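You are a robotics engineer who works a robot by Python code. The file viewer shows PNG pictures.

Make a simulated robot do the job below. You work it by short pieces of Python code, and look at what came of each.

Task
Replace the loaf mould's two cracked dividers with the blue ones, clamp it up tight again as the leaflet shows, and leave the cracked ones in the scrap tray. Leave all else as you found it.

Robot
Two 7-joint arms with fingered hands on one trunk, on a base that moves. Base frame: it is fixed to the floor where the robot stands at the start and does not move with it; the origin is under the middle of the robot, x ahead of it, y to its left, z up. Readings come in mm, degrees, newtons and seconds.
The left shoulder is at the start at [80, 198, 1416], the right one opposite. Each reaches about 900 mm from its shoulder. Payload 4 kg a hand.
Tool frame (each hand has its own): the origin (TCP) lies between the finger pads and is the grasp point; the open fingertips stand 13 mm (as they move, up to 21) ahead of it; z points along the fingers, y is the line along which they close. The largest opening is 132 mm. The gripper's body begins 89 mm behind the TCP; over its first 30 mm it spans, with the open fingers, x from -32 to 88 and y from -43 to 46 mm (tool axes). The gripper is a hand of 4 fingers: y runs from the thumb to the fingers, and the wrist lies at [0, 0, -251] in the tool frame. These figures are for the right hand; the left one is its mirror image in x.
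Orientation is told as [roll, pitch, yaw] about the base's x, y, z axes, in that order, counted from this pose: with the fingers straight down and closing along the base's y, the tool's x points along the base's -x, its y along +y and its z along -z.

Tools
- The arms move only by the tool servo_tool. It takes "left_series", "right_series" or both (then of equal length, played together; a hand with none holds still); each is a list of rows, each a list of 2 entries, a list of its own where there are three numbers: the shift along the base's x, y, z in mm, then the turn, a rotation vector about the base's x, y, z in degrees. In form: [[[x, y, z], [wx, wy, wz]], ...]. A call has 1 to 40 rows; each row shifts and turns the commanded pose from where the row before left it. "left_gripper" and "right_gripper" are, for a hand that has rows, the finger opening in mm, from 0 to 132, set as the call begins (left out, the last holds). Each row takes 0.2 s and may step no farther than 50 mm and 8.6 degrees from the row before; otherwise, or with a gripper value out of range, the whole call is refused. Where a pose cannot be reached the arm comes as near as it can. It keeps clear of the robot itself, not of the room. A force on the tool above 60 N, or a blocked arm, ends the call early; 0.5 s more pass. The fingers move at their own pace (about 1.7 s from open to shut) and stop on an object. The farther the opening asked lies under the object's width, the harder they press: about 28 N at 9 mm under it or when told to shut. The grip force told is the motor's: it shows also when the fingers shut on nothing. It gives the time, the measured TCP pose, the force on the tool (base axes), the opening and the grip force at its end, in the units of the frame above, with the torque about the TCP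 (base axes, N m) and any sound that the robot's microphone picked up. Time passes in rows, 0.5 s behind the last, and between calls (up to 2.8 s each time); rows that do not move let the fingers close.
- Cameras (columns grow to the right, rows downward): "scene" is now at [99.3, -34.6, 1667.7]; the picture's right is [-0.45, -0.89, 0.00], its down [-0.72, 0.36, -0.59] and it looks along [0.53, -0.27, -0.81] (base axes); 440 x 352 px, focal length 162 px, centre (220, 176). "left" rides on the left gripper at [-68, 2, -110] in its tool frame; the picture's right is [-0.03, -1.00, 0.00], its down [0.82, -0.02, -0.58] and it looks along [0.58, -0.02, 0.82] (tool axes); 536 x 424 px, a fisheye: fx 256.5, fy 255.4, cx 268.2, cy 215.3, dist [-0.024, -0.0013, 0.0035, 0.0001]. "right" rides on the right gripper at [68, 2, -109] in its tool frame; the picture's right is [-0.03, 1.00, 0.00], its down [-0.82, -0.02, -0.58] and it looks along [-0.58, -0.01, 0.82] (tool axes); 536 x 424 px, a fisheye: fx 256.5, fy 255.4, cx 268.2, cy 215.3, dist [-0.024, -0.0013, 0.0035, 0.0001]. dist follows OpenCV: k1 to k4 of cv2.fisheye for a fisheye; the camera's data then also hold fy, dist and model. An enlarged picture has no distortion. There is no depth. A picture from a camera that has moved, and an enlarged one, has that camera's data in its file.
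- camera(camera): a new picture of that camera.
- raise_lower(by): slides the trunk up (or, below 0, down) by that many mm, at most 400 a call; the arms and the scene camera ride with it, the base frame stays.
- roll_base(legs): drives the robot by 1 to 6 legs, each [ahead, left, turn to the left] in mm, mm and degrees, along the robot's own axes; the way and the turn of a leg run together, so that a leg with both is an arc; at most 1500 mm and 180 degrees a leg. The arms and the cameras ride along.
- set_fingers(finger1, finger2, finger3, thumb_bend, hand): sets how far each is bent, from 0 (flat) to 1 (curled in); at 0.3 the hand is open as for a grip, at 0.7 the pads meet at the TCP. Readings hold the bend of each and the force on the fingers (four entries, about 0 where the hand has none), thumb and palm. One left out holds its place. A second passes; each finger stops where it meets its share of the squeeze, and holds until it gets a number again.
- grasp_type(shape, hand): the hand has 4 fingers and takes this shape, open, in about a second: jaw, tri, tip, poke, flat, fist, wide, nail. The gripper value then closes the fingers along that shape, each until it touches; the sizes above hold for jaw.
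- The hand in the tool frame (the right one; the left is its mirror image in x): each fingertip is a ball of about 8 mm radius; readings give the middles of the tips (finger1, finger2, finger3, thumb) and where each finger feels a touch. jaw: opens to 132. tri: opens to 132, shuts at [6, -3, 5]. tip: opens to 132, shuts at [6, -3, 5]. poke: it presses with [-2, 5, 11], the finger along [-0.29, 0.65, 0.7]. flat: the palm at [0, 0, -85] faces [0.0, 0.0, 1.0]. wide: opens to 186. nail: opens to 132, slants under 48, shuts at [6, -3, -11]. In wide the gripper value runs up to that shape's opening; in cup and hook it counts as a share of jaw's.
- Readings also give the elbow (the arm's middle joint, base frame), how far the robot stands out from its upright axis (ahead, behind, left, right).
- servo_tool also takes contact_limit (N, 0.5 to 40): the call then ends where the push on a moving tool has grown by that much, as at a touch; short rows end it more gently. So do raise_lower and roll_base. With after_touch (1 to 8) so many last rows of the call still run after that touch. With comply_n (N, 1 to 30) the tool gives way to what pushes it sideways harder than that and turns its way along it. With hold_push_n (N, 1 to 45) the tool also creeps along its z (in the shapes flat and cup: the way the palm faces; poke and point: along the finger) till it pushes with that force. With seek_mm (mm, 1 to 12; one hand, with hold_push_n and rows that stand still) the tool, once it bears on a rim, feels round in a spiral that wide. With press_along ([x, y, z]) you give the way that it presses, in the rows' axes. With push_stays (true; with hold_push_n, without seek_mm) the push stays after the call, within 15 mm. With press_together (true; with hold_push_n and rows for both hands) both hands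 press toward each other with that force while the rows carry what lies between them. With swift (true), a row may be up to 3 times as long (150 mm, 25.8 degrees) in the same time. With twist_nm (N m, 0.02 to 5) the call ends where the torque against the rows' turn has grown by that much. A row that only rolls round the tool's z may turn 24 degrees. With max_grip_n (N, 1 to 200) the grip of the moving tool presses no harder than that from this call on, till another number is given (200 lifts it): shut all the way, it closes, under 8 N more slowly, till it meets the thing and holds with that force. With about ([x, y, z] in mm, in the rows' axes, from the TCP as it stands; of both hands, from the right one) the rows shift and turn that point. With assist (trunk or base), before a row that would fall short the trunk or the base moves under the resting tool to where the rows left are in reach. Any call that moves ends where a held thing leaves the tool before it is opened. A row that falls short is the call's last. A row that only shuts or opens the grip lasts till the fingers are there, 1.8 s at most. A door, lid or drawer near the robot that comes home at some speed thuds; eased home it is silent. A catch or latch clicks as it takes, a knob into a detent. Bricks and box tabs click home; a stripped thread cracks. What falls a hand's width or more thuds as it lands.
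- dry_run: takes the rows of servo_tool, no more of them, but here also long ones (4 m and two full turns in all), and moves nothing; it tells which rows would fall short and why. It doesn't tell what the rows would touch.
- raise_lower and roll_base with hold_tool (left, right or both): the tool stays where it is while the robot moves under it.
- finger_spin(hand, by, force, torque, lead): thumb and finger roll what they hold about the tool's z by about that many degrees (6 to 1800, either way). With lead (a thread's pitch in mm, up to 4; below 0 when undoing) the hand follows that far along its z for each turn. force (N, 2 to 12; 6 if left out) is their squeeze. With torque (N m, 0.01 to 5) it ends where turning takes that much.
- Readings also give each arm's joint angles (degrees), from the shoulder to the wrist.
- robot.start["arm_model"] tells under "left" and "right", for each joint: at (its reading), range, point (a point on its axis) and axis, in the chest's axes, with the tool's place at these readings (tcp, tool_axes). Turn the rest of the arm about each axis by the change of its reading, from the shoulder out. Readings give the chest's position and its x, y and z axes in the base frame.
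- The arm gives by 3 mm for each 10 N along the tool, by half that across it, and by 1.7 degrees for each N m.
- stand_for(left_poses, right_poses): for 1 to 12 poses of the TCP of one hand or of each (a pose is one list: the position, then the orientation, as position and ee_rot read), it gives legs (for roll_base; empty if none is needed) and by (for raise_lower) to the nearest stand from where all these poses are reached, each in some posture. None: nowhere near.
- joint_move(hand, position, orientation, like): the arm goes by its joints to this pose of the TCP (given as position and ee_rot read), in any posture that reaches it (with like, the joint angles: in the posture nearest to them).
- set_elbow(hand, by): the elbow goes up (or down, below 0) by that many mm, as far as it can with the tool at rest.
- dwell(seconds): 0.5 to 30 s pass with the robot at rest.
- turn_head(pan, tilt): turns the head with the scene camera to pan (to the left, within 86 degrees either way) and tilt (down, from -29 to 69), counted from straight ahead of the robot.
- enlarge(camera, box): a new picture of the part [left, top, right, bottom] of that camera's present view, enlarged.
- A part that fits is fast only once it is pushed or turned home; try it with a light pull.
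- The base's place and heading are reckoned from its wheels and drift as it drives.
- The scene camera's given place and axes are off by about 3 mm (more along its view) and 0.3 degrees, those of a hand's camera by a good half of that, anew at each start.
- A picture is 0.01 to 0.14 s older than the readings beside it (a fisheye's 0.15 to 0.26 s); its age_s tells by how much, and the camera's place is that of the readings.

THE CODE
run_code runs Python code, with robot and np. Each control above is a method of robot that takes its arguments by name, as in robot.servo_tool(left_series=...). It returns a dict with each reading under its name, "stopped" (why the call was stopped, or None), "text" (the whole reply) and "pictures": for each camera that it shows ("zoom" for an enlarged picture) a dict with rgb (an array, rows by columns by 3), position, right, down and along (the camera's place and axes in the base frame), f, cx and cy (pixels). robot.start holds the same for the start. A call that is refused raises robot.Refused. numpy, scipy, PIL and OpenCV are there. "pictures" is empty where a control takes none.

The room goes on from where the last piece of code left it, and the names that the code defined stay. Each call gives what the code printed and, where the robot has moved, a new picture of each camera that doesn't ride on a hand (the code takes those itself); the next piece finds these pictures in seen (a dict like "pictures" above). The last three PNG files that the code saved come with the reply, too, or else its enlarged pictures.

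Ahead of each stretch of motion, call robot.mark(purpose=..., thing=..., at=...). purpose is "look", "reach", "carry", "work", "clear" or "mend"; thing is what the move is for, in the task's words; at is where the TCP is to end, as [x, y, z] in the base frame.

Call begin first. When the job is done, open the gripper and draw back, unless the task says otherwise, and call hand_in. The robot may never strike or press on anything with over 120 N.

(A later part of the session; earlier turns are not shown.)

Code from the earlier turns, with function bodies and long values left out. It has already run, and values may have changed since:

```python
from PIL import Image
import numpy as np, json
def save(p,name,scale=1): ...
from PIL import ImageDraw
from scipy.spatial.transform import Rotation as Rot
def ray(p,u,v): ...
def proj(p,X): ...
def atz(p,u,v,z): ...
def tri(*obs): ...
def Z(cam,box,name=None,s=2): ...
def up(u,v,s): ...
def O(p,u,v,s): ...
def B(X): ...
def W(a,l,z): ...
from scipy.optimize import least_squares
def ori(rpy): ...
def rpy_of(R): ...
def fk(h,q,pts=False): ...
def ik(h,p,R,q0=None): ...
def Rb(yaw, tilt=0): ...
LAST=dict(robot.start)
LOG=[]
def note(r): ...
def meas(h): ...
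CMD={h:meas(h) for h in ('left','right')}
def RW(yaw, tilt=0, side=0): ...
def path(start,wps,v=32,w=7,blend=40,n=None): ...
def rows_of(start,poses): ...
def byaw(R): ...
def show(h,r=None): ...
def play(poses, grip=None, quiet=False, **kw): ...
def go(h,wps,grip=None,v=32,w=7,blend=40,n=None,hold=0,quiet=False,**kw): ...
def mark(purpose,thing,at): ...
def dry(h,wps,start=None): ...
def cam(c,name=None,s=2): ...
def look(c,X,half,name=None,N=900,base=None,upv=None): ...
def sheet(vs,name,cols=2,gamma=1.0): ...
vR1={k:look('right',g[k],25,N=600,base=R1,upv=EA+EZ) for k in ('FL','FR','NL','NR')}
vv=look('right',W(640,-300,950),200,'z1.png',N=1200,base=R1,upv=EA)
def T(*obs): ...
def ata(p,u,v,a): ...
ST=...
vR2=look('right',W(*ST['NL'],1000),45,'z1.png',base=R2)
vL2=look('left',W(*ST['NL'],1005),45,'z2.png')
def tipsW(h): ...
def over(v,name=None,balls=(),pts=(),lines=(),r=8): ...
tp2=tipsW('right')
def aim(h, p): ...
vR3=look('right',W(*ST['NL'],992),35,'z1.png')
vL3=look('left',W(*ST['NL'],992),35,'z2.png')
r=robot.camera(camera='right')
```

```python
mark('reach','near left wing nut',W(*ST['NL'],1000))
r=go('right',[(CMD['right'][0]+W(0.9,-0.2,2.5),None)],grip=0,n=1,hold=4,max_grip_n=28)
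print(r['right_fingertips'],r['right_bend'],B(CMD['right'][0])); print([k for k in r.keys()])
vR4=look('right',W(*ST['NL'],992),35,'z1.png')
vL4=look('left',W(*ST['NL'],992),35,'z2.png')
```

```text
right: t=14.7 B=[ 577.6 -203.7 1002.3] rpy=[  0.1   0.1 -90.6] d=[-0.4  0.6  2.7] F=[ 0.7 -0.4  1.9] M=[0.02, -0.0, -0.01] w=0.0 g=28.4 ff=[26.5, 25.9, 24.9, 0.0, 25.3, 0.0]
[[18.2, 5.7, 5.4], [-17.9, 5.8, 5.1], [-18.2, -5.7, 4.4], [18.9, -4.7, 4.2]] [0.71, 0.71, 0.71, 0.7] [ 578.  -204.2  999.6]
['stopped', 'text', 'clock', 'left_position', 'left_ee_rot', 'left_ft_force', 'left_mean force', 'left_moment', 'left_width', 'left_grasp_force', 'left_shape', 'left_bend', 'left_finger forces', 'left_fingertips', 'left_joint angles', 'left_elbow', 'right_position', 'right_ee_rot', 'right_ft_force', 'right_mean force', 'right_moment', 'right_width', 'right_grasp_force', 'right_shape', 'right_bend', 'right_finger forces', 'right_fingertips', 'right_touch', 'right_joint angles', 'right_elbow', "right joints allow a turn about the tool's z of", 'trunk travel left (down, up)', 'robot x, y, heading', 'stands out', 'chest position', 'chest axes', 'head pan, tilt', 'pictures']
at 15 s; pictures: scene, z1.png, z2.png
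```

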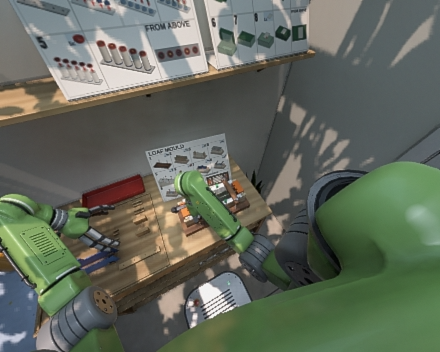

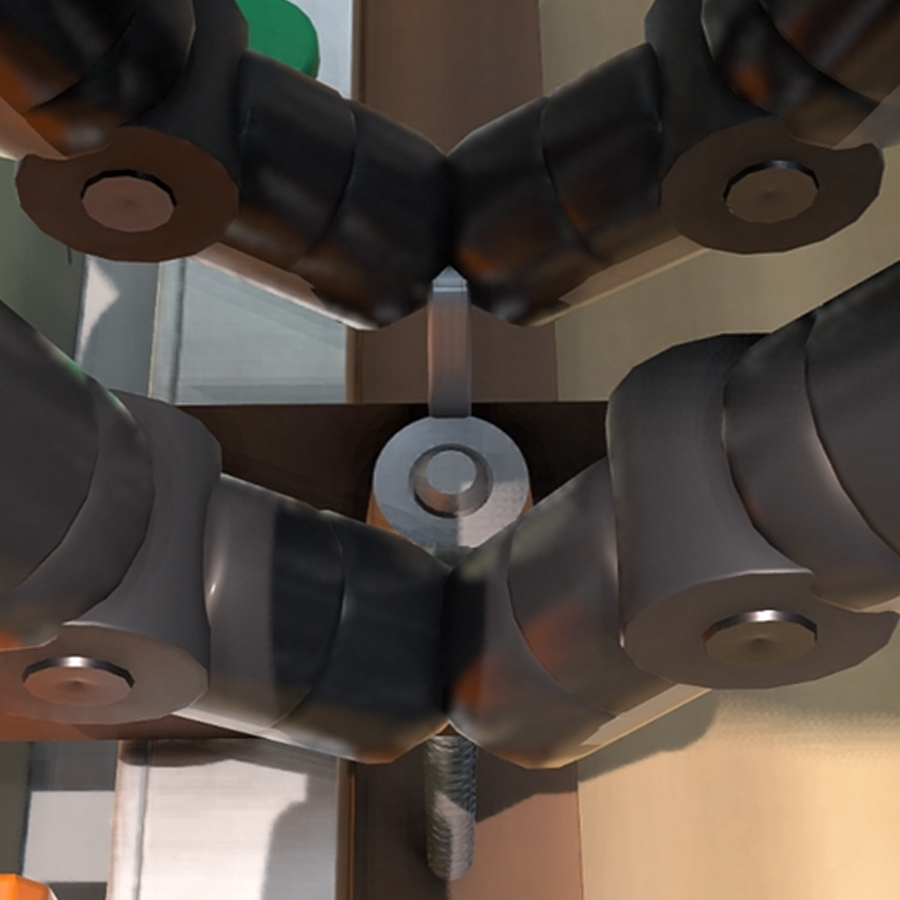

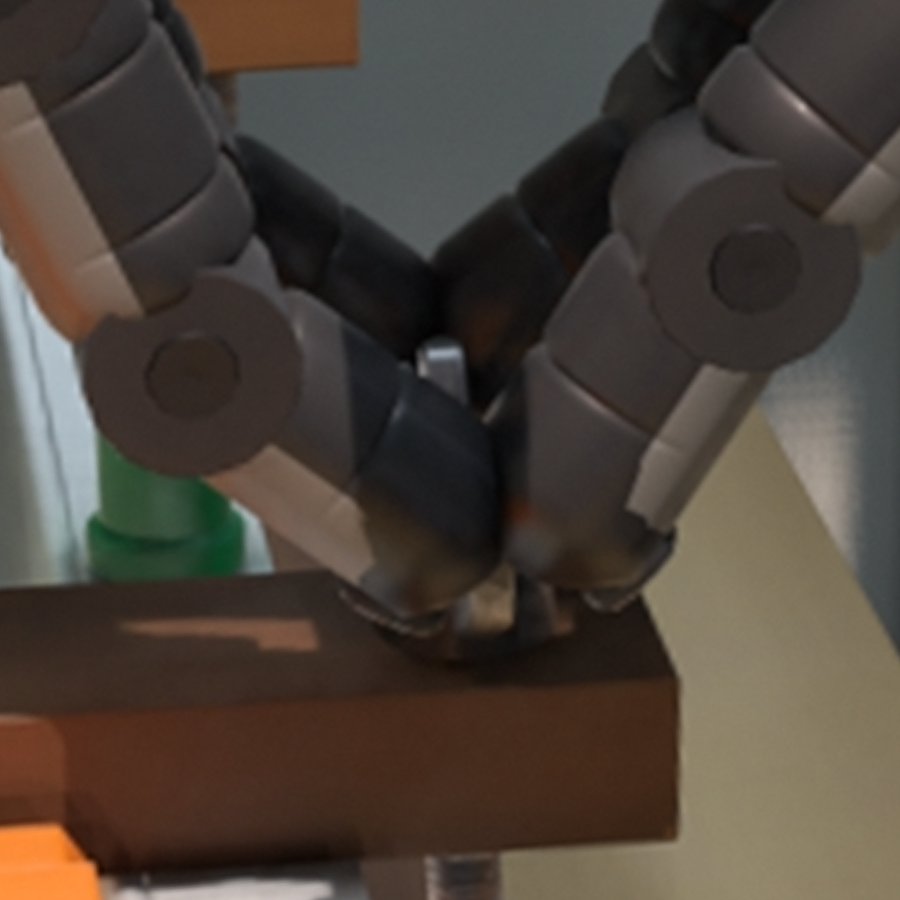

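```python
print(r['right_touch'], r['right_mean force'])
def spin(h,deg,n,dz=0,dxy=(0,0),hold=0):
    p,R=CMD[h]; out=[]
    for i in range(1,n+1): out.append((p+W(dxy[0],dxy[1],dz)*i/n,Rot.from_euler('z',deg*i/n,degrees=True).as_matrix()@R))
    return out+[out[-1]]*hold
CNL=CMD['right'][0].copy()
mark('work','near left wing nut',W(*ST['NL'],1000))
r=play({'right':spin('right',36,12)},twist_nm=0.3)
print(r['text'][:300]); print(r['right_fingertips'],r['right_touch'])
vR5=look('right',W(*ST['NL'],992),35,'z1.png')
```

```text
[[18.4, 2.4, 4.2], [-17.2, 2.0, 5.0], [-15.7, -1.6, 5.0], [18.1, -2.3, 5.4]] [0.24, -0.33, 0.16]
right: t=17.4 B=[ 577.9 -203.4 1002.4] rpy=[ -0.    0.3 -54.9] d=[-0.1  0.8  2.8] F=[ 1.3 -0.5  2.2] M=[0.02, -0.02, -0.07] w=0.0 g=28.0 ff=[27.5, 26.6, 27.6, 0.0, 27.4, 0.1]
clock: 17.4
left_position: [633.6, -154.7, 1091.6]
left_ee_rot: [-0.1, 25.0, 66.2]
left_ft_force: [-0.5, -0.3, 0.0]
left_moment: [0.0, 0.01, 0.02]
left_width: 131.7
left_grasp_force: 0.0
left_shape: jaw
left_bend: [0.3, 0.3, 0.3, 0.3]
left_finger forces: [0.1, 0.0, 0.0, 0.0, 0.0, 0.1]
left_fingertip
[[18.2, 5.7, 5.4], [-17.9, 5.8, 5.1], [-18.2, -5.7, 4.4], [18.6, -6.0, 3.8]] [[17.4, 2.3, 5.2], [-17.2, 0.5, 5.2], [-16.6, -2.0, 5.9], [17.5, -2.0, 5.0]]
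at 17 s; pictures: scene, z1.png
```

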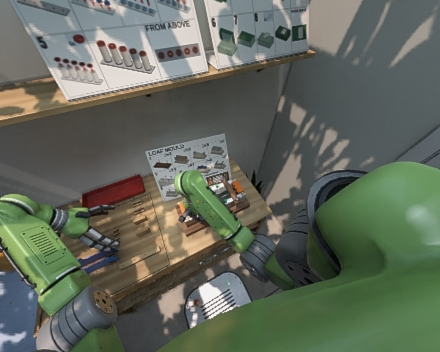

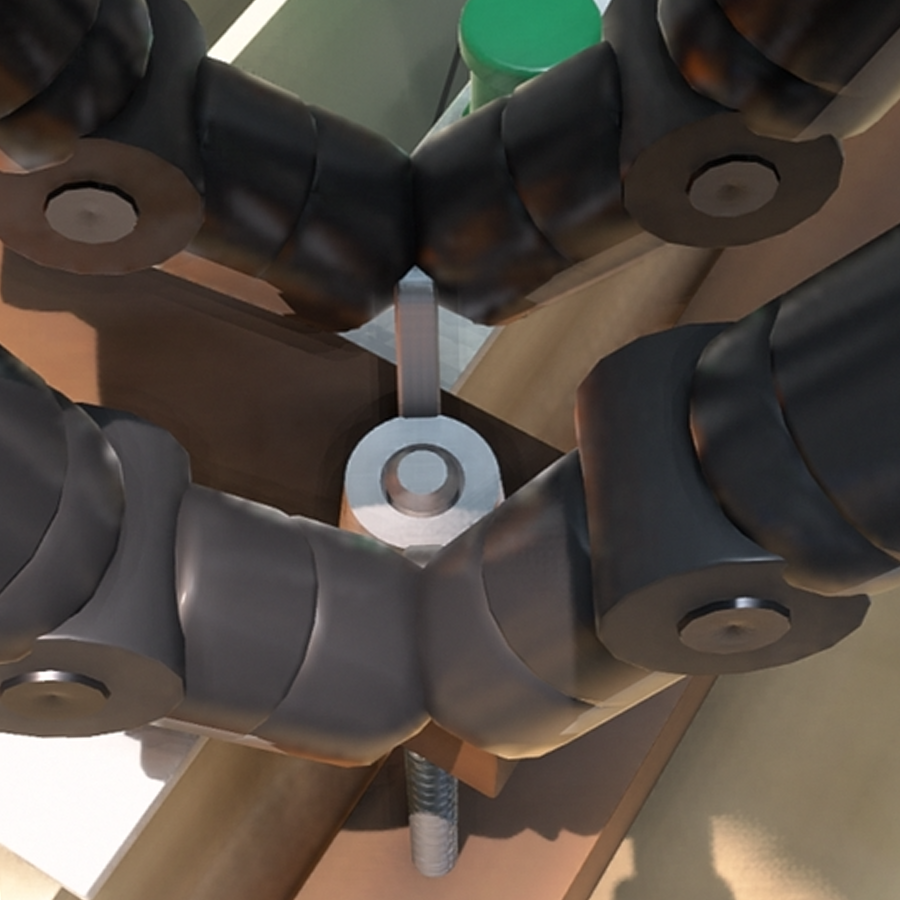

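```python
def roll(h,deg,step=22.5,pre=0,shift=None):
    p,R=CMD[h]; n=int(np.ceil(abs(deg)/step-1e-6)); out=[]
    if shift is not None: p=p+W(*shift); pre=max(pre,1)
    out+=[(p,R)]*pre
    for i in range(1,n+1): out.append((p,Rot.from_euler('z',deg*i/n,degrees=True).as_matrix()@R))
    return out
r=play({'right':roll('right',144,18)},twist_nm=0.4)
vR6=look('right',W(*ST['NL'],992),35); vL6=look('left',W(*ST['NL'],992),35)
if not r['stopped']:
    r=play({'right':roll('right',-180,pre=1)},{'right':30})
    vR7=look('right',W(*ST['NL'],992),35); vL7=look('left',W(*ST['NL'],992),35)
    sheet([vR6,vL6,vR7,vL7],'z1.png')
```

```text
right: t=19.4 B=[ 577.8 -202.6 1005.4] rpy=[-0.   0.2 89.2] d=[-0.2  1.6  5.8] F=[1.7 1.2 4. ] M=[-0.07, 0.03, -0.04] w=0.0 g=27.6 ff=[27.3, 25.0, 26.8, 0.0, 28.3, 0.0]
right: t=22.7 B=[ 576.4 -202.3 1001.9] rpy=[ -0.3   0.1 -90.6] d=[-1.7  2.   2.3] F=[-0.3  0.4  0.6] M=[0.01, 0.0, 0.01] w=31.5 g=0.0 ff=[0.1, 0.0, 0.0, 0.0, 0.0, 0.1]
at 23 s; pictures: scene, z1.png
```

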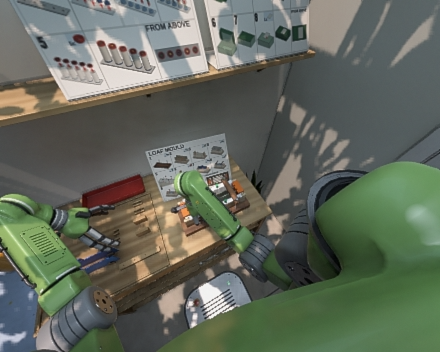

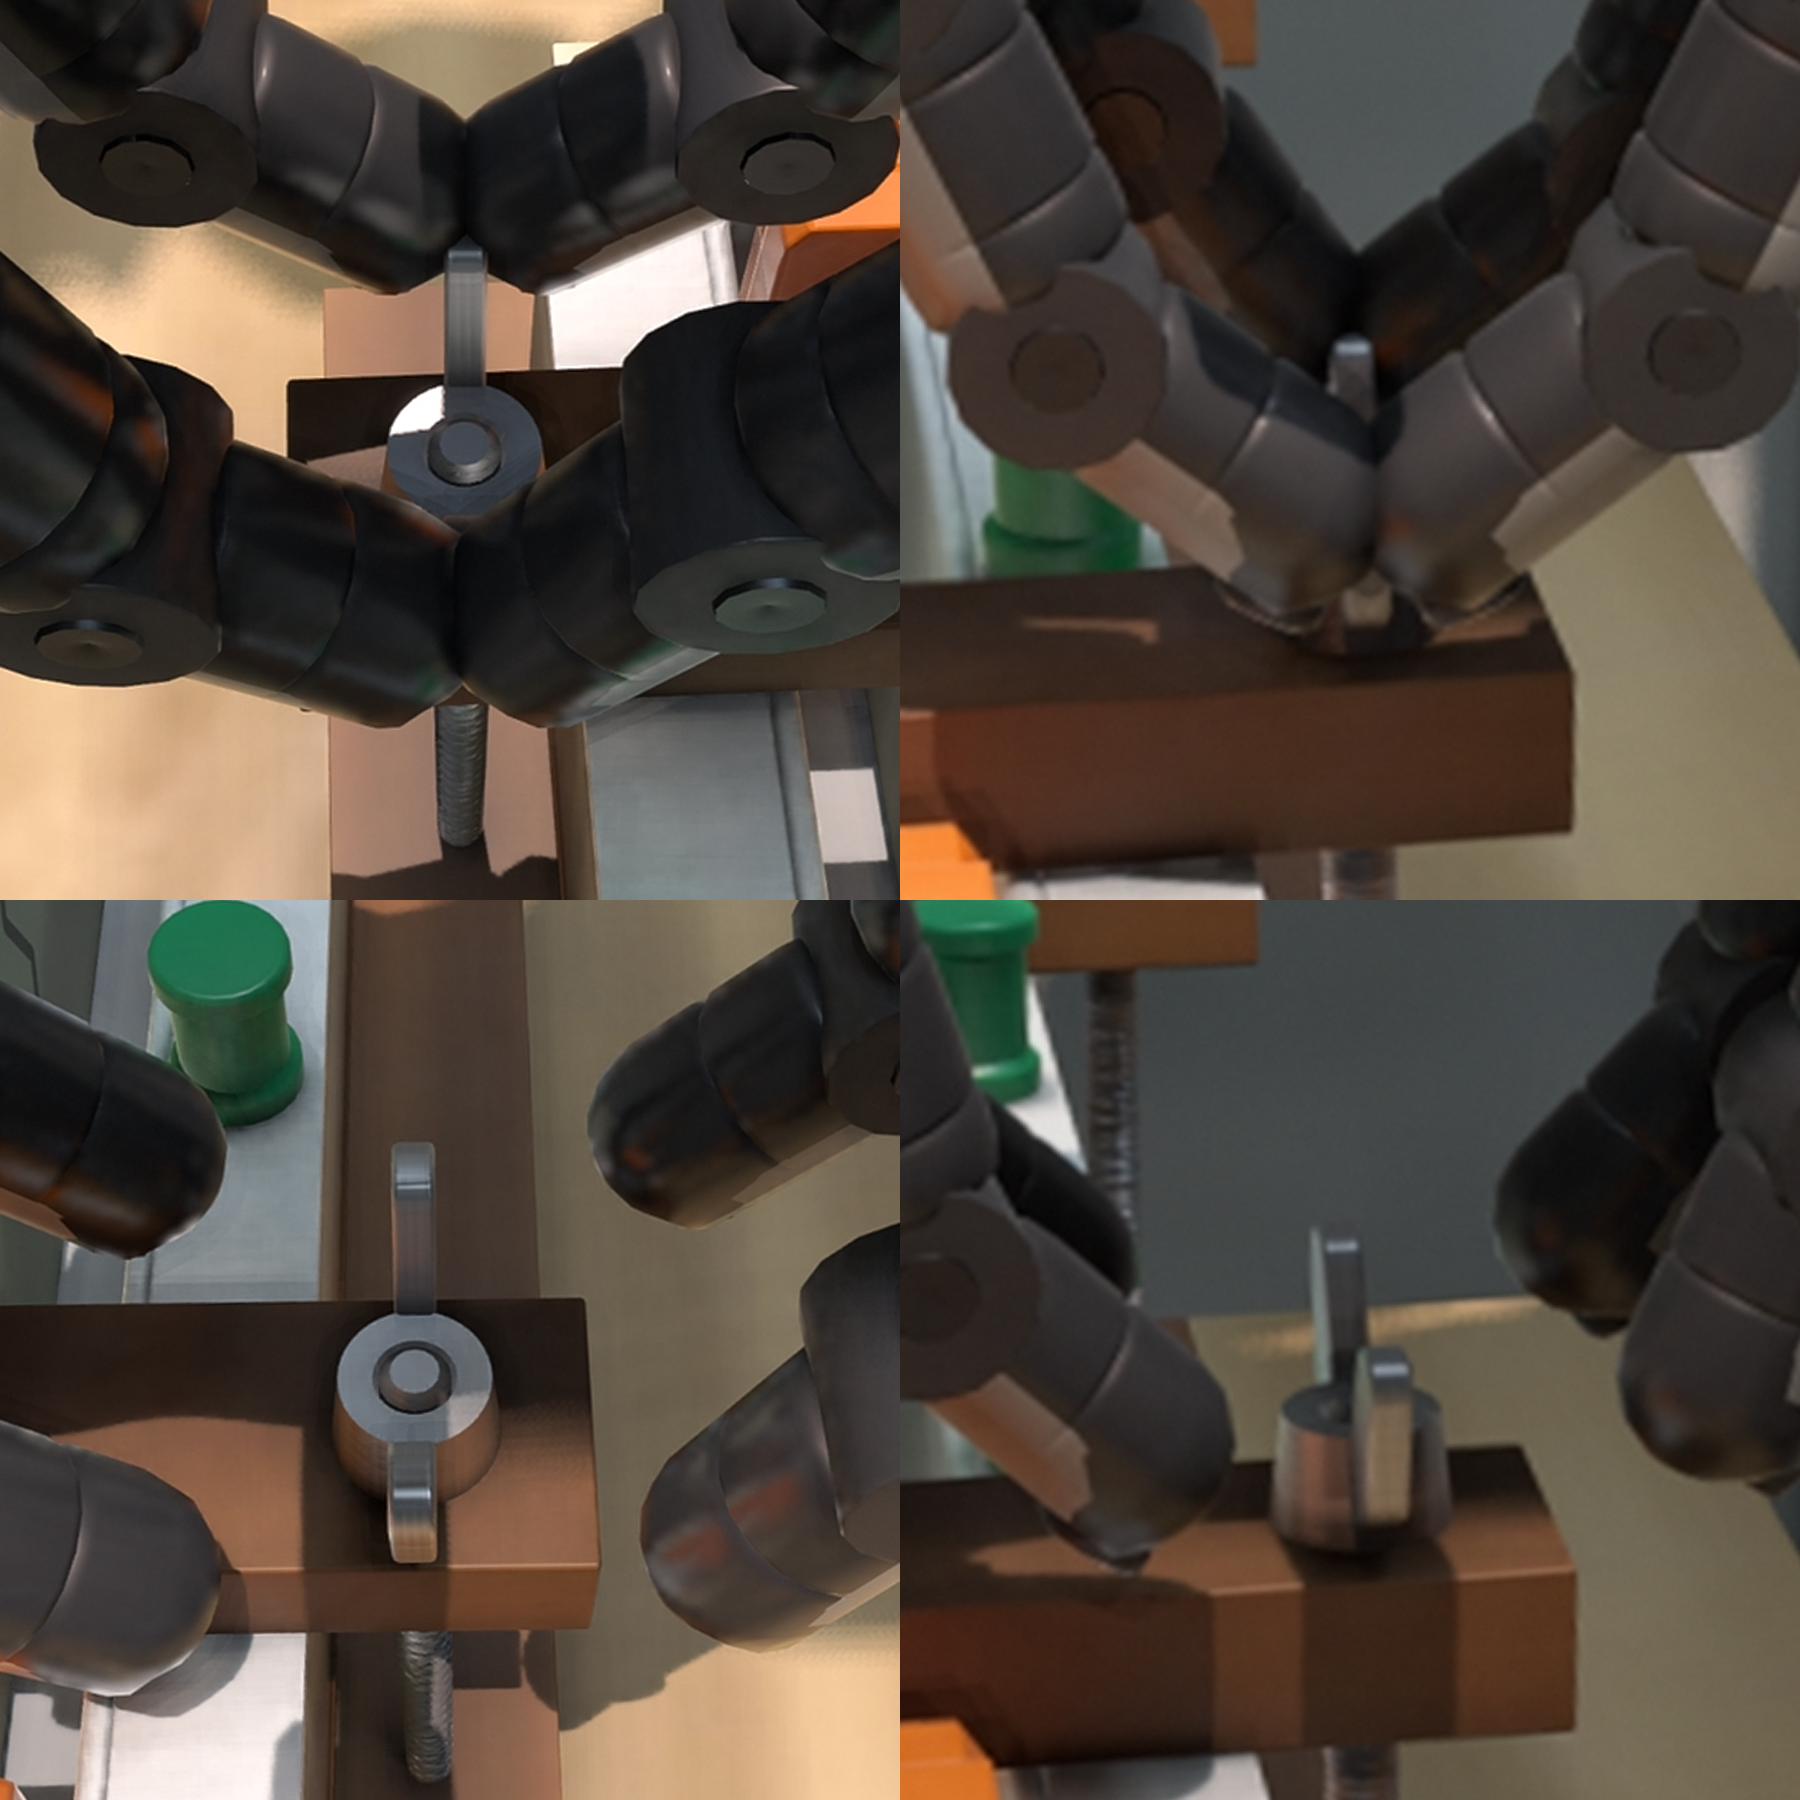

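```python
c4=W(578,-204.2,999.6)
obs=[(vR1['NL'],(293,290),W(622,-277.3,1083),RW(-0.2)),(vR2,(465,494),W(576.9,-202.7,1026),RW(-90.5)),(vR3,(434,480),W(577.1,-204,997.1),RW(-90.5)),
(vR4,(451,471),c4,RW(-90.5)),(vR5,(421,471),c4,RW(-54.5)),(vR6,(464,441),c4,RW(89.5)),(vR7,(414,470),c4,RW(-90.5))]
for v,uv,p,R in obs: print('cam in cmd tool',R.T@(v['position']-p),' cam-meas',v['tool'][1].T@(v['position']-v['tool'][0]))
def res(x,use_cmd=True):
    out=[]
    for v,uv,p,R in obs:
        o,d=ray(v,*uv)
        o=(p+R@x[3:6]) if use_cmd else o+R@(x[3:6]-[68.5,1.6,-109])
        e=x[:3]-o; out+=list(e-d*(e@d))
    return np.r_[out,0.3*(x[3:6]-[68.5,1.6,-109])]
for uc in (True,False):
    s=least_squares(res,np.r_[W(577,-203,988),68.5,1.6,-109],args=(uc,)); print(B(s.x[:3]),s.x[3:],[B(e) for e in s.fun[:-3].reshape(-1,3)])
print('tab top',B(atz(vv,565,581,983)),B(atz(vv,697,585,983)))
vt=look('left',W(645,-290,975),60,'z1.png')
```

```text
cam in cmd tool [  68.9    1.7 -109.3]  cam-meas [  68.9    1.8 -109.3]
cam in cmd tool [  69.5   -1.2 -109.6]  cam-meas [  69.     0.8 -109.1]
cam in cmd tool [  71.4   -0.2 -110. ]  cam-meas [  68.8    1.5 -107.4]
cam in cmd tool [  69.2   -1.4 -112.6]  cam-meas [  68.8   -0.9 -109.8]
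cam in cmd tool [  70.3    2.2 -112.2]  cam-meas [  70.2    1.3 -109. ]
cam in cmd tool [  65.4    3.3 -113.2]  cam-meas [  67.4    2.8 -107.2]
cam in cmd tool [  69.8    1.8 -110.8]  cam-meas [  68.1    2.8 -108.4]
[ 578.  -204.4  988.9] [  67.4    1.4 -109. ] [array([-0.7, -0.9, -0.4]), array([ 0.2,  0.4, -0.2]), array([-0.2,  1.1, -0.7]), array([ 0. , -1.1,  0.6]), array([ 0.7, -0.7,  0.5]), array([-0.4,  0.7,  0.4]), array([ 0.3,  0.4, -0.2])]
[ 576.4 -202.1  988.1] [  69.8    1.7 -109. ] [array([0.3, 0.5, 0.2]), array([ 1.1,  0.1, -0. ]), array([-0.2, -0.3,  0.2]), array([ 1.1,  0.2, -0.1]), array([-0.4, -0.7,  0.2]), array([-0.1, -0.3, -0.1]), array([-1.8,  0.5, -0.2])]
tab top [ 633.5 -286.6  983. ] [ 633.7 -325.4  983. ]
at 23 s; pictures: z1.png
```

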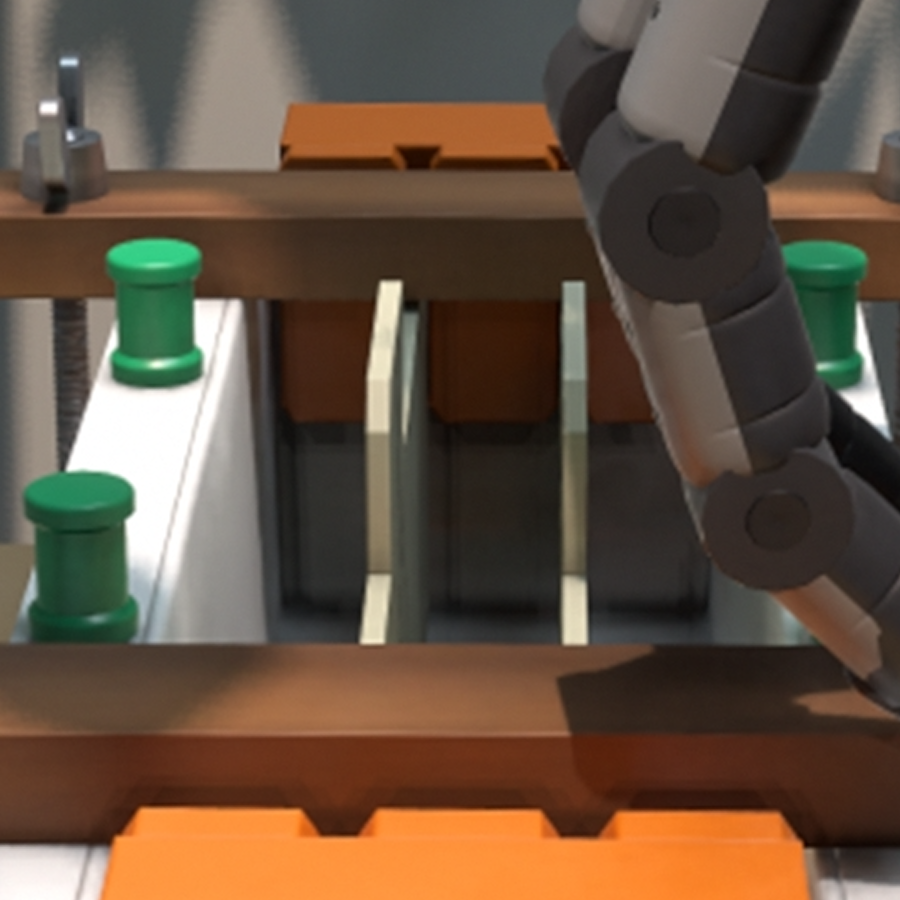

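```python
print('tab',T((vv,565,581),(vt,574,380)),T((vv,697,585),(vt,574,283)), 'pin',T((vv,441,712),(vL2,248,512)))
MOUNT={'right':np.array([67.4,1.4,-109.]),'left':np.array([-68.,2,-110.])}
ST['NL']=np.array([578.,-204.3]); ZG=999.6
mark('work','near left wing nut',W(*ST['NL'],1000))
r=note(robot.set_fingers(finger1=0.45,finger2=0.2,hand='right')); show('right',r); print(r['right_fingertips'],r['right_bend'])
vL8=look('left',W(600,-203,1010),90,'z1.png'); R8=cam('right','r.png')
```

```text
tab (array([ 630.2, -286.1,  986.9]), [1.7, 1.7]) (array([ 629.6, -323.7,  988.4]), [1.9, 1.9]) pin (array([ 593.5, -253.5,  980.7]), [1.5, 1.5])
right: t=24.7 B=[ 576.7 -202.2 1001.6] rpy=[ -0.3   0.  -90.5] d=[-1.4  2.   2. ] F=[ 0.1 -0.8 -0.6] M=[0.0, -0.01, 0.01] w=56.4 g=0.2 ff=[0.0, 0.0, 0.1, 0.0, 0.0, 0.0]
[[18.6, 49.1, 4.8], [-18.2, 78.0, 2.4], [-18.3, -23.0, 4.8], [18.0, -23.8, 4.6]] [0.45, 0.27, 0.61, 0.6]
at 25 s; pictures: scene, z1.png, r.png
```

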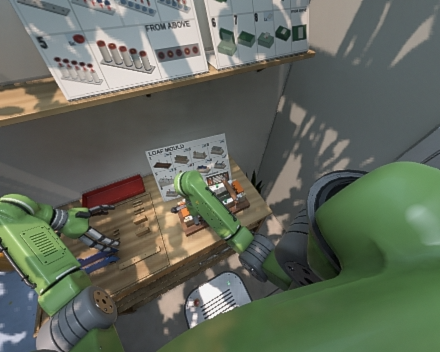

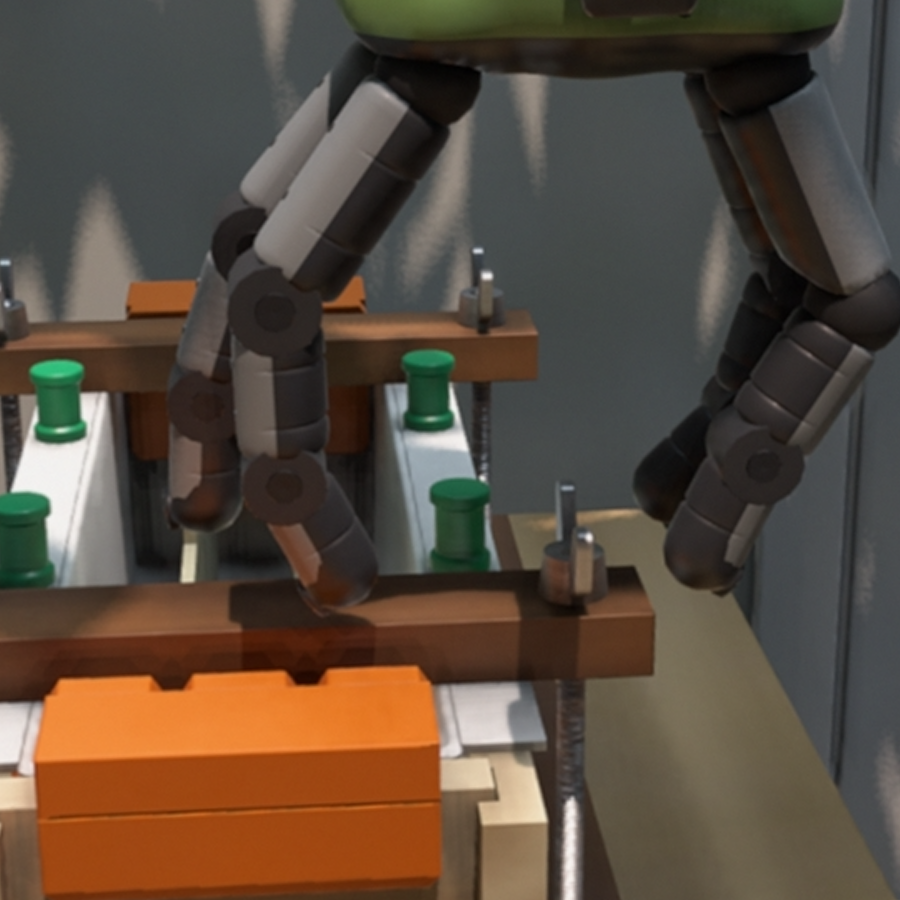

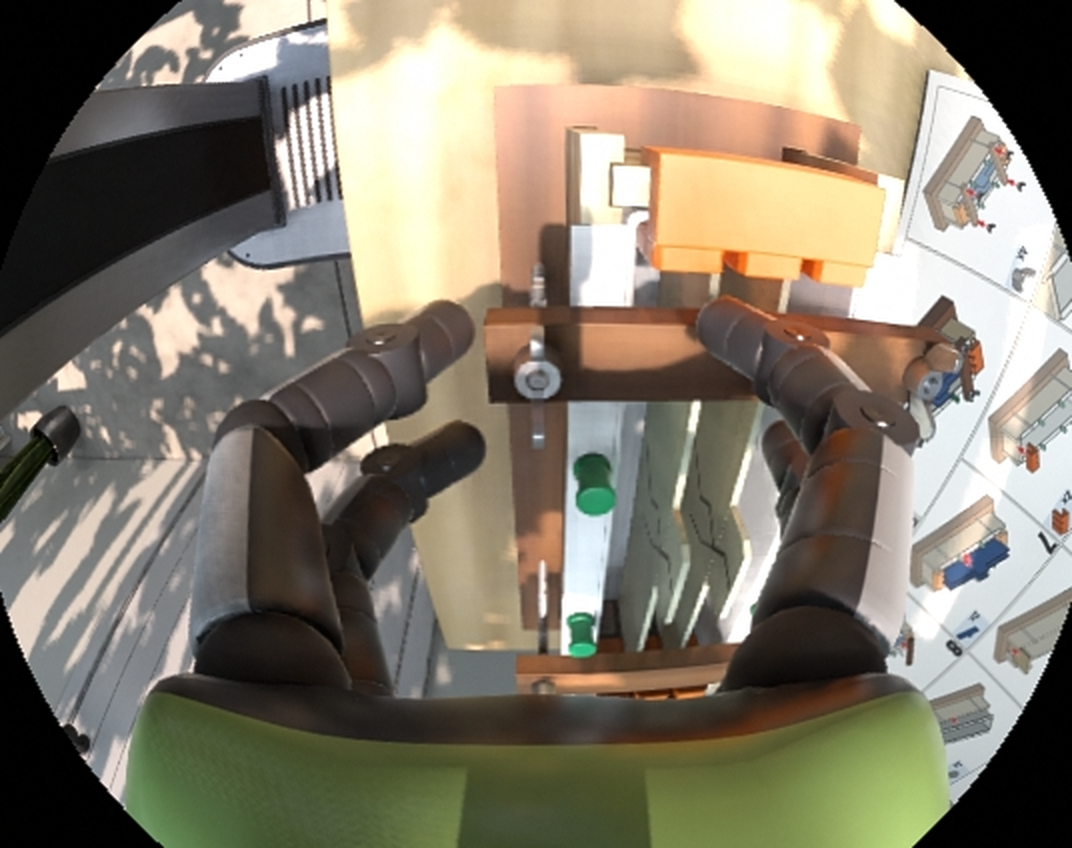

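```python
def crank(h,stud,tip,phi0,phi1,z0,rho=16.3,per=10,pitch=1.0,lead=()):
    R=CMD[h][1]; off=R@np.array([tip[0],tip[1],0.]); out=[]
    def P(phi,z,rr=rho): return W(stud[0]+rr*np.cos(np.radians(phi)),stud[1]+rr*np.sin(np.radians(phi)),z)-off
    n=max(1,int(round(abs(phi1-phi0)/360*per)))
    if lead:
        q=P(phi0,z0); p=CMD[h][0]
        for u in lead: out.append((p+(q-p)*u,R))
    for i in range(1,n+1):
        ph=phi0+(phi1-phi0)*i/n; out.append((P(ph,z0+pitch*(ph-phi0)/360),R))
    return out
TIP1=(18.2,49.3)
TURNS={'NL':0.5}
ps=crank('right',ST['NL'],TIP1,30,52+360,ZG+0.5,lead=(0.3,0.7,1),per=12)
r=play({'right':ps},contact_limit=12); print(r['right_fingertips'],r['right_bend'],r.get('right_touch'))
vR9=look('right',W(*ST['NL'],992),35); vL9=look('left',W(*ST['NL'],992),35); sheet([vR9,vL9],'z1.png')
```

```text
right: t=30.9 B=[ 537.9 -208.5 1003.2] rpy=[ -0.   -0.2 -90.7] d=[-0.7  0.7  2. ] F=[ 1.4 -0.9  0.5] M=[-0.03, 0.02, -0.14] w=58.4 g=0.9 ff=[2.3, 0.0, 0.0, 0.1, 0.0, 0.1]
[[18.0, 50.3, 7.2], [-18.1, 84.4, -0.2], [-18.3, -23.0, 4.8], [18.0, -23.8, 4.6]] [0.44, 0.2, 0.61, 0.6] [[20.2, 44.0, 6.9], None, None, None]
at 32 s; pictures: scene, z1.png
```

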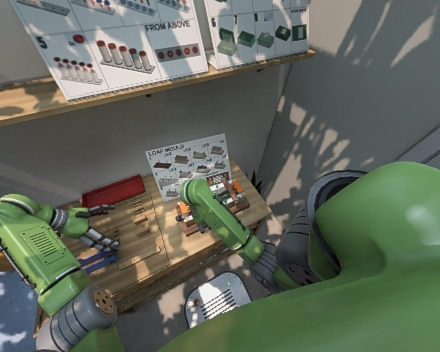

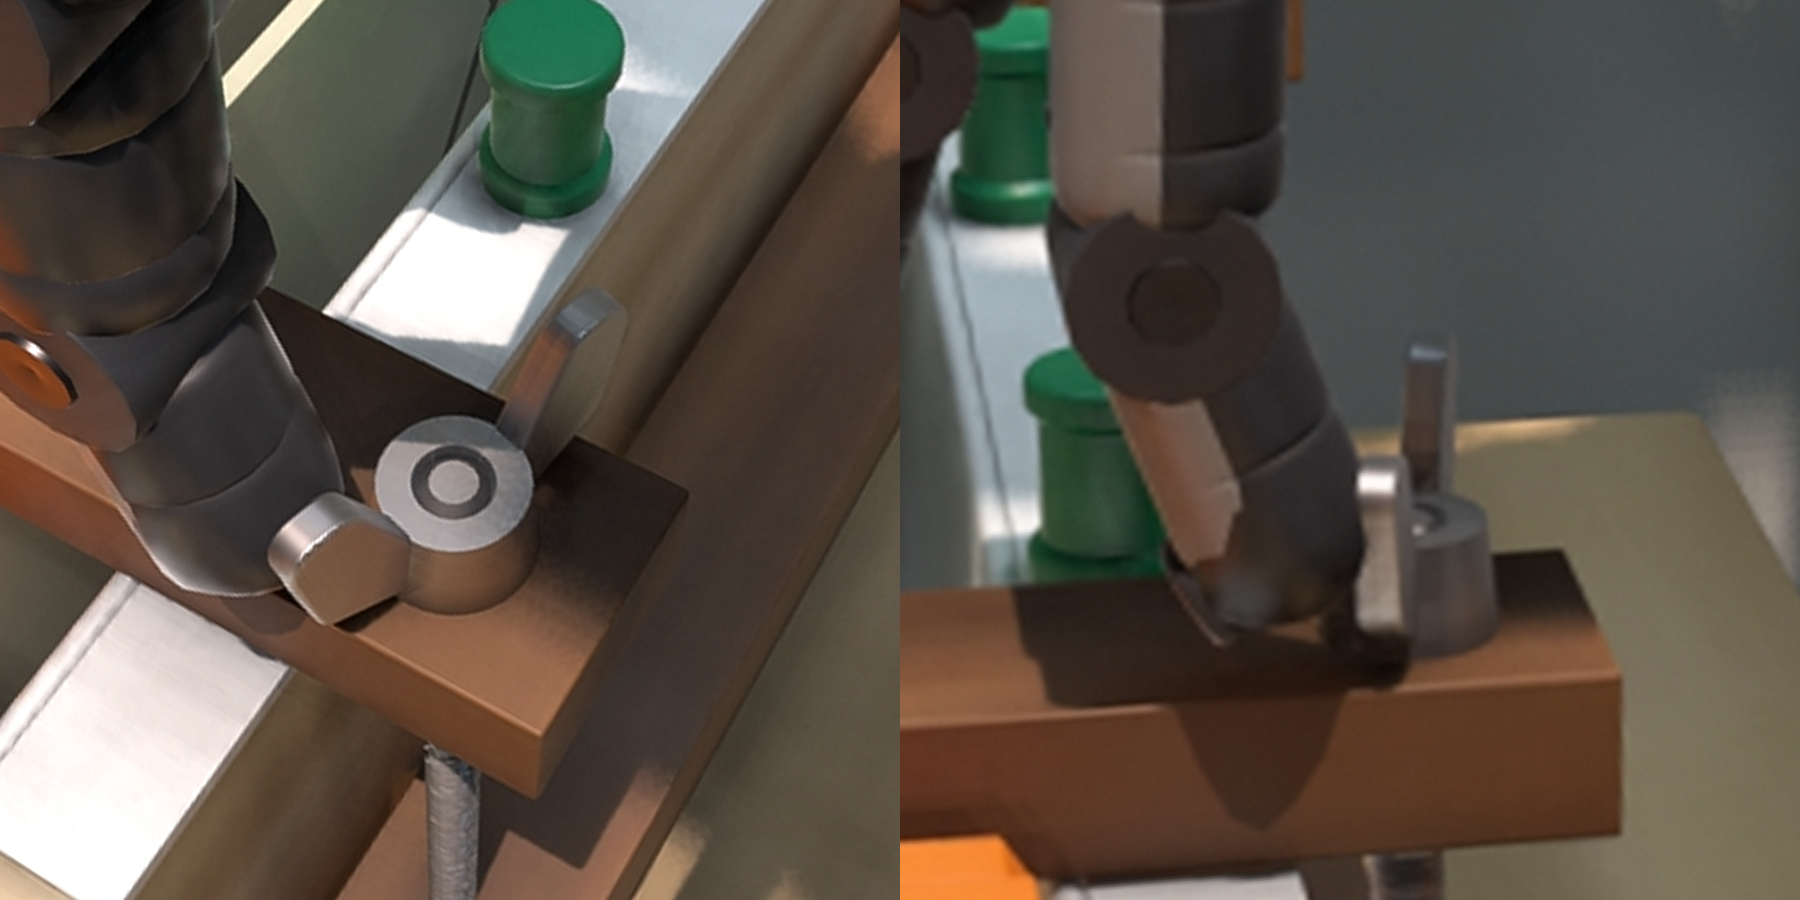

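```python
TURNS['NL']=1.5
ps=crank('right',ST['NL'],TIP1,52,52+4*360,ZG+2.3,per=10)
r=play({'right':ps}); print(r['right_fingertips'],r['right_bend'],r.get('right_touch'))
vR10=look('right',W(*ST['NL'],996),35); vL10=look('left',W(*ST['NL'],992),35); sheet([vR10,vL10],'z1.png')
```

```text
right: t=40.5 B=[ 536.9 -209.  1008.7] rpy=[ -0.1   0.1 -90.6] d=[-1.7  0.3  2.8] F=[ 0.1 -0.1  0.2] M=[-0.01, -0.0, 0.0] w=55.3 g=0.1 ff=[0.1, 0.0, 0.0, 0.1, 0.0, 0.0]
[[18.6, 46.8, 6.8], [-18.1, 84.4, -0.2], [-18.3, -23.0, 4.8], [18.0, -23.8, 4.6]] [0.46, 0.2, 0.61, 0.6] None
at 41 s; pictures: scene, z1.png
```

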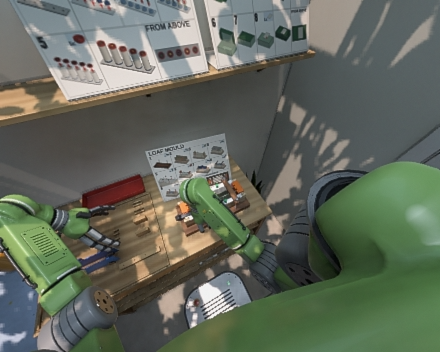

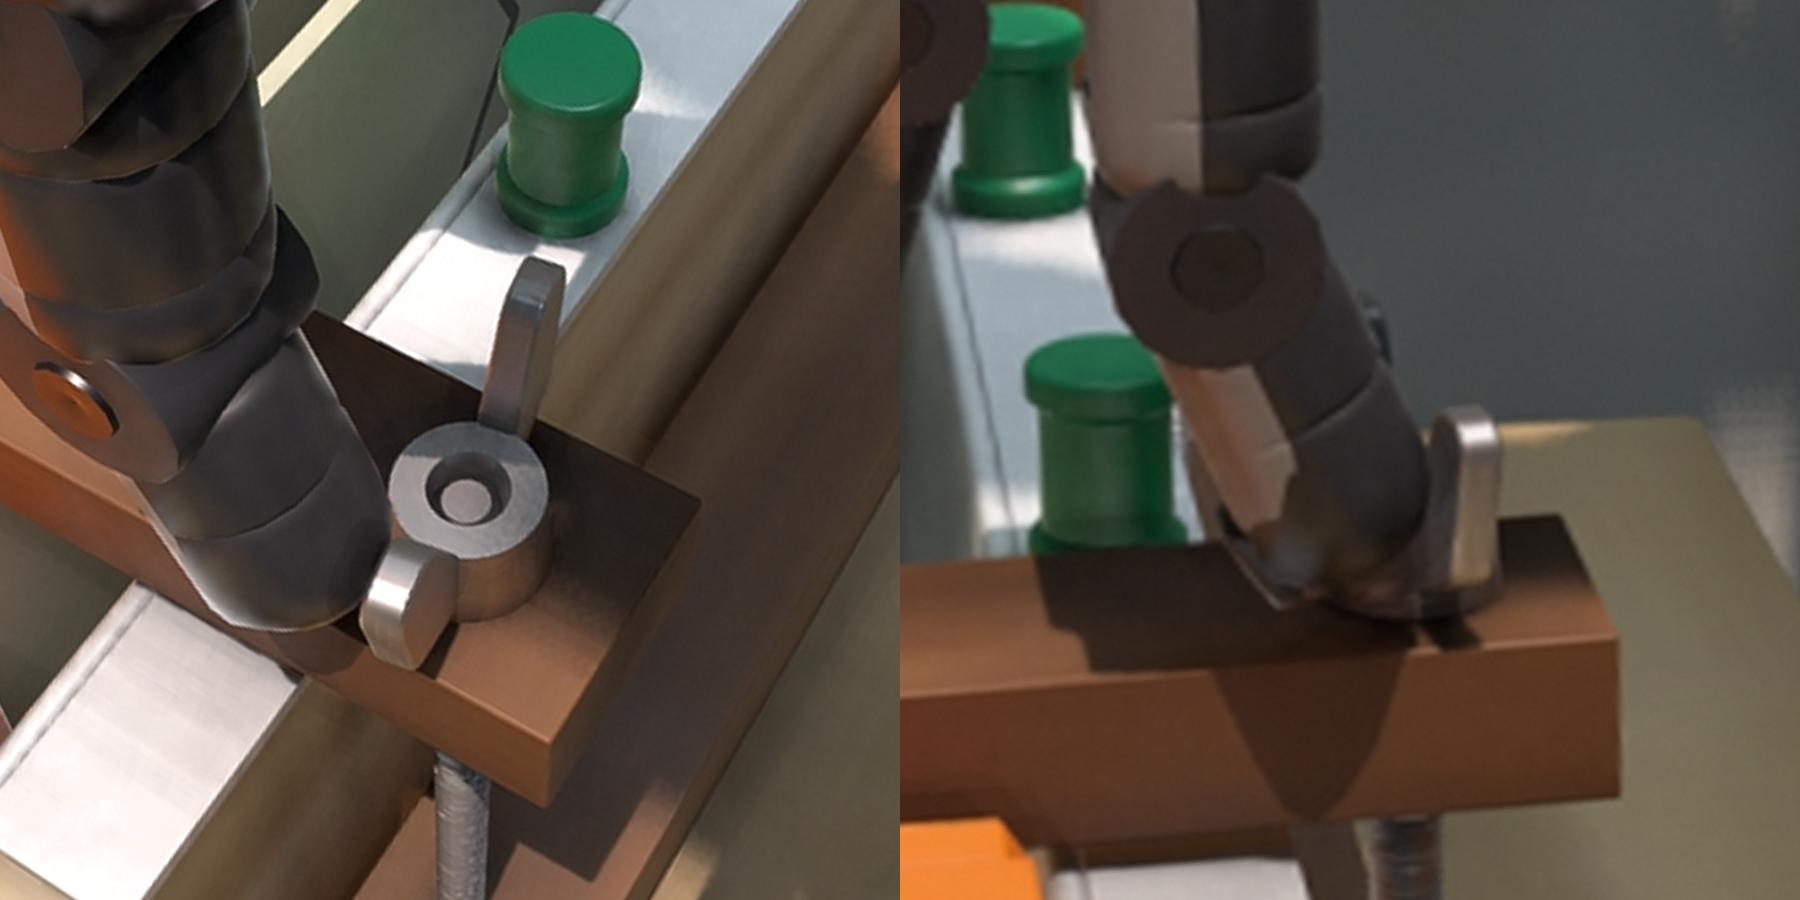

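```python
TURNS['NL']=5.5
ps=crank('right',ST['NL'],(18.2,48.3),52,45+360,ZG+6.3,per=10)
c=(W(*ST['NL'],ZG+6.5),CMD['right'][1]); ps+=path(ps[-1],[c],v=18)
r=play({'right':ps}); TURNS['NL']=6.5
t0=r['clock']
r=play({'right':[c]},{'right':16}); print(r['clock']-t0,r['right_fingertips'],r['right_bend'],r.get('right_touch'))
vR11=look('right',W(*ST['NL'],996),35); vL11=look('left',W(*ST['NL'],992),35); sheet([vR11,vL11],'z1.png')
```

```text
right: t=43.6 B=[ 575.7 -203.1 1008.2] rpy=[ -0.3   0.  -90.6] d=[-2.3  1.2  2.1] F=[ 0.5 -0.1  0.6] M=[0.01, 0.04, -0.02] w=55.3 g=0.1 ff=[0.1, 0.0, 0.0, 0.1, 0.0, 0.0]
right: t=46.4 B=[ 575.4 -203.2 1008.2] rpy=[ -0.2   0.  -90.6] d=[-2.6  1.1  2.1] F=[-0.   0.1  0.1] M=[-0.0, 0.01, 0.01] w=15.6 g=0.0 ff=[0.0, 0.0, 0.1, 0.0, 0.0, 0.1]
2.799999999999997 [[18.3, 16.2, 5.2], [-18.3, 16.0, 4.8], [-17.8, -16.0, 5.2], [18.8, -15.5, 4.8]] [0.65, 0.65, 0.65, 0.65] None
at 46 s; pictures: scene, z1.png
```

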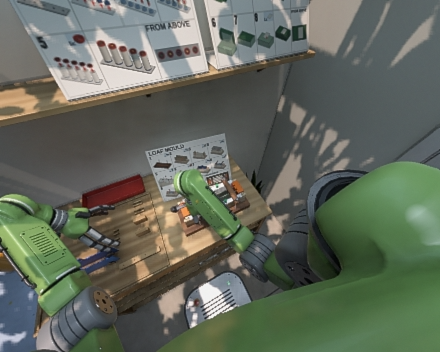

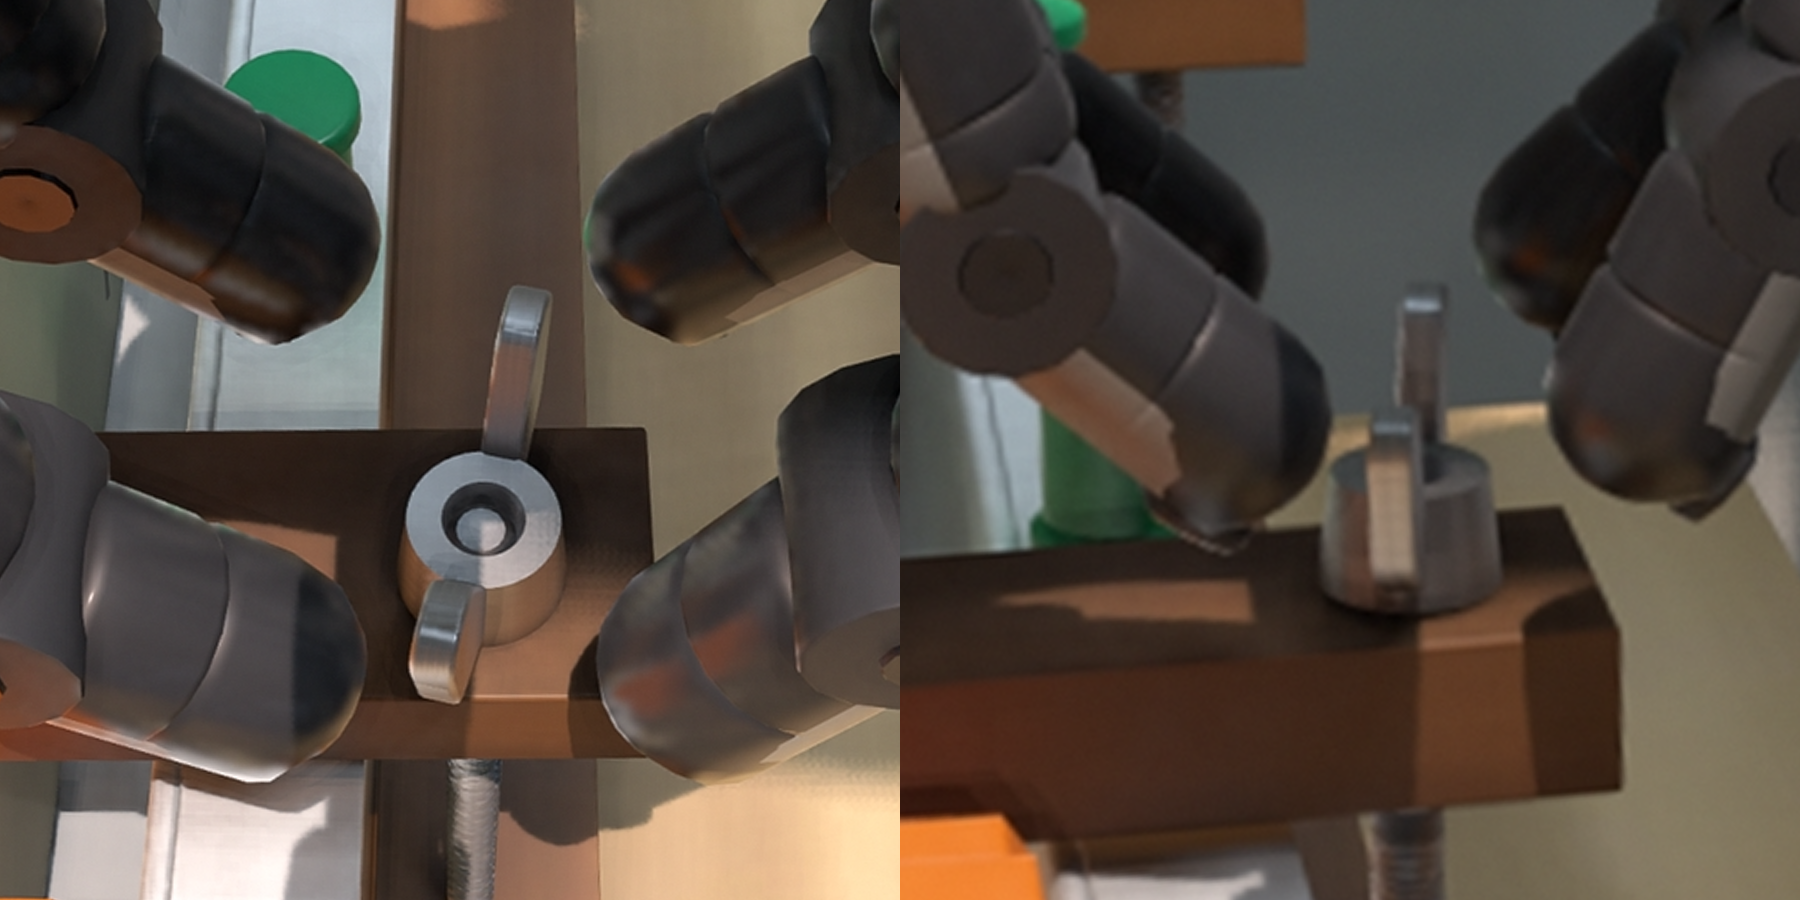

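```python
def cmdview(v,pose=None):
    h=v['cam']; p,R=pose or CMD[h]; w=dict(v); w['position']=p+R@MOUNT[h]; return w
c11=(W(578,-204.3,ZG+6.5),RW(-90.5)); c7=(c4,RW(-90.5)); c3=(W(577.1,-204,997.1),RW(-90.5))
for nm,v,c,st,pin in (('3',vR3,c3,(434,480),(235,63)),('7',vR7,c7,(414,470),(220,53)),('11',vR11,c11,(482,530),(293,103))):
    w=cmdview(v,c); print(nm,B(atz(w,*st,988.9)),B(atz(w,*pin,982)),B(v['position']))
for v in (vL2,vL3,vL4,vL6,vL7,vL9,vL10,vL11): print(B(v['position']),B(v['tool'][0]))
print([ (l['clock'],l['chest position'][2]) for l in LOG])
vt2=look('left',W(645,-203,975),85,N=1300,name='z1.png')
vt3=look('right',W(645,-203,975),85,N=1300,name='z2.png')
```

```text
3 [ 578.2 -205.9  988.9] [ 596.2 -257.6  982. ] [ 577.5 -132.6 1107.1]
7 [ 577.7 -204.9  988.9] [ 593.2 -256.1  982. ] [ 580.4 -134.4 1110.4]
11 [ 577.4 -203.5  988.9] [ 594.9 -253.6  982. ] [ 578.1 -133.2 1117.2]
[ 640.3  219.2 1158. ] [ 641.4  110.1 1087.7]
[ 640.3  219.2 1158. ] [ 641.4  110.1 1087.7]
[ 641.1  218.7 1160.1] [ 642.8  110.6 1091.8]
[ 640.9  218.8 1159.6] [ 640.3  110.7 1091.5]
[ 640.9  218.4 1159.7] [ 640.2  110.2 1091.6]
[ 640.6  220.3 1160. ] [ 641.7  110.1 1090.9]
[ 640.8  219.  1157.1] [ 641.   110.2 1088.5]
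[ 640.6  219.3 1160.5] [ 642.3  111.3 1091. ]
[(4.5, 1433.3), (10.8, 1432.7), (12.7, 1432.7), (14.7, 1432.8), (17.4, 1432.7), (19.4, 1432.5), (22.7, 1432.5), (30.9, 1432.2), (40.5, 1432.3), (43.6, 1432.2), (46.4, 1432.2)]
at 46 s; pictures: z1.png, z2.png
```

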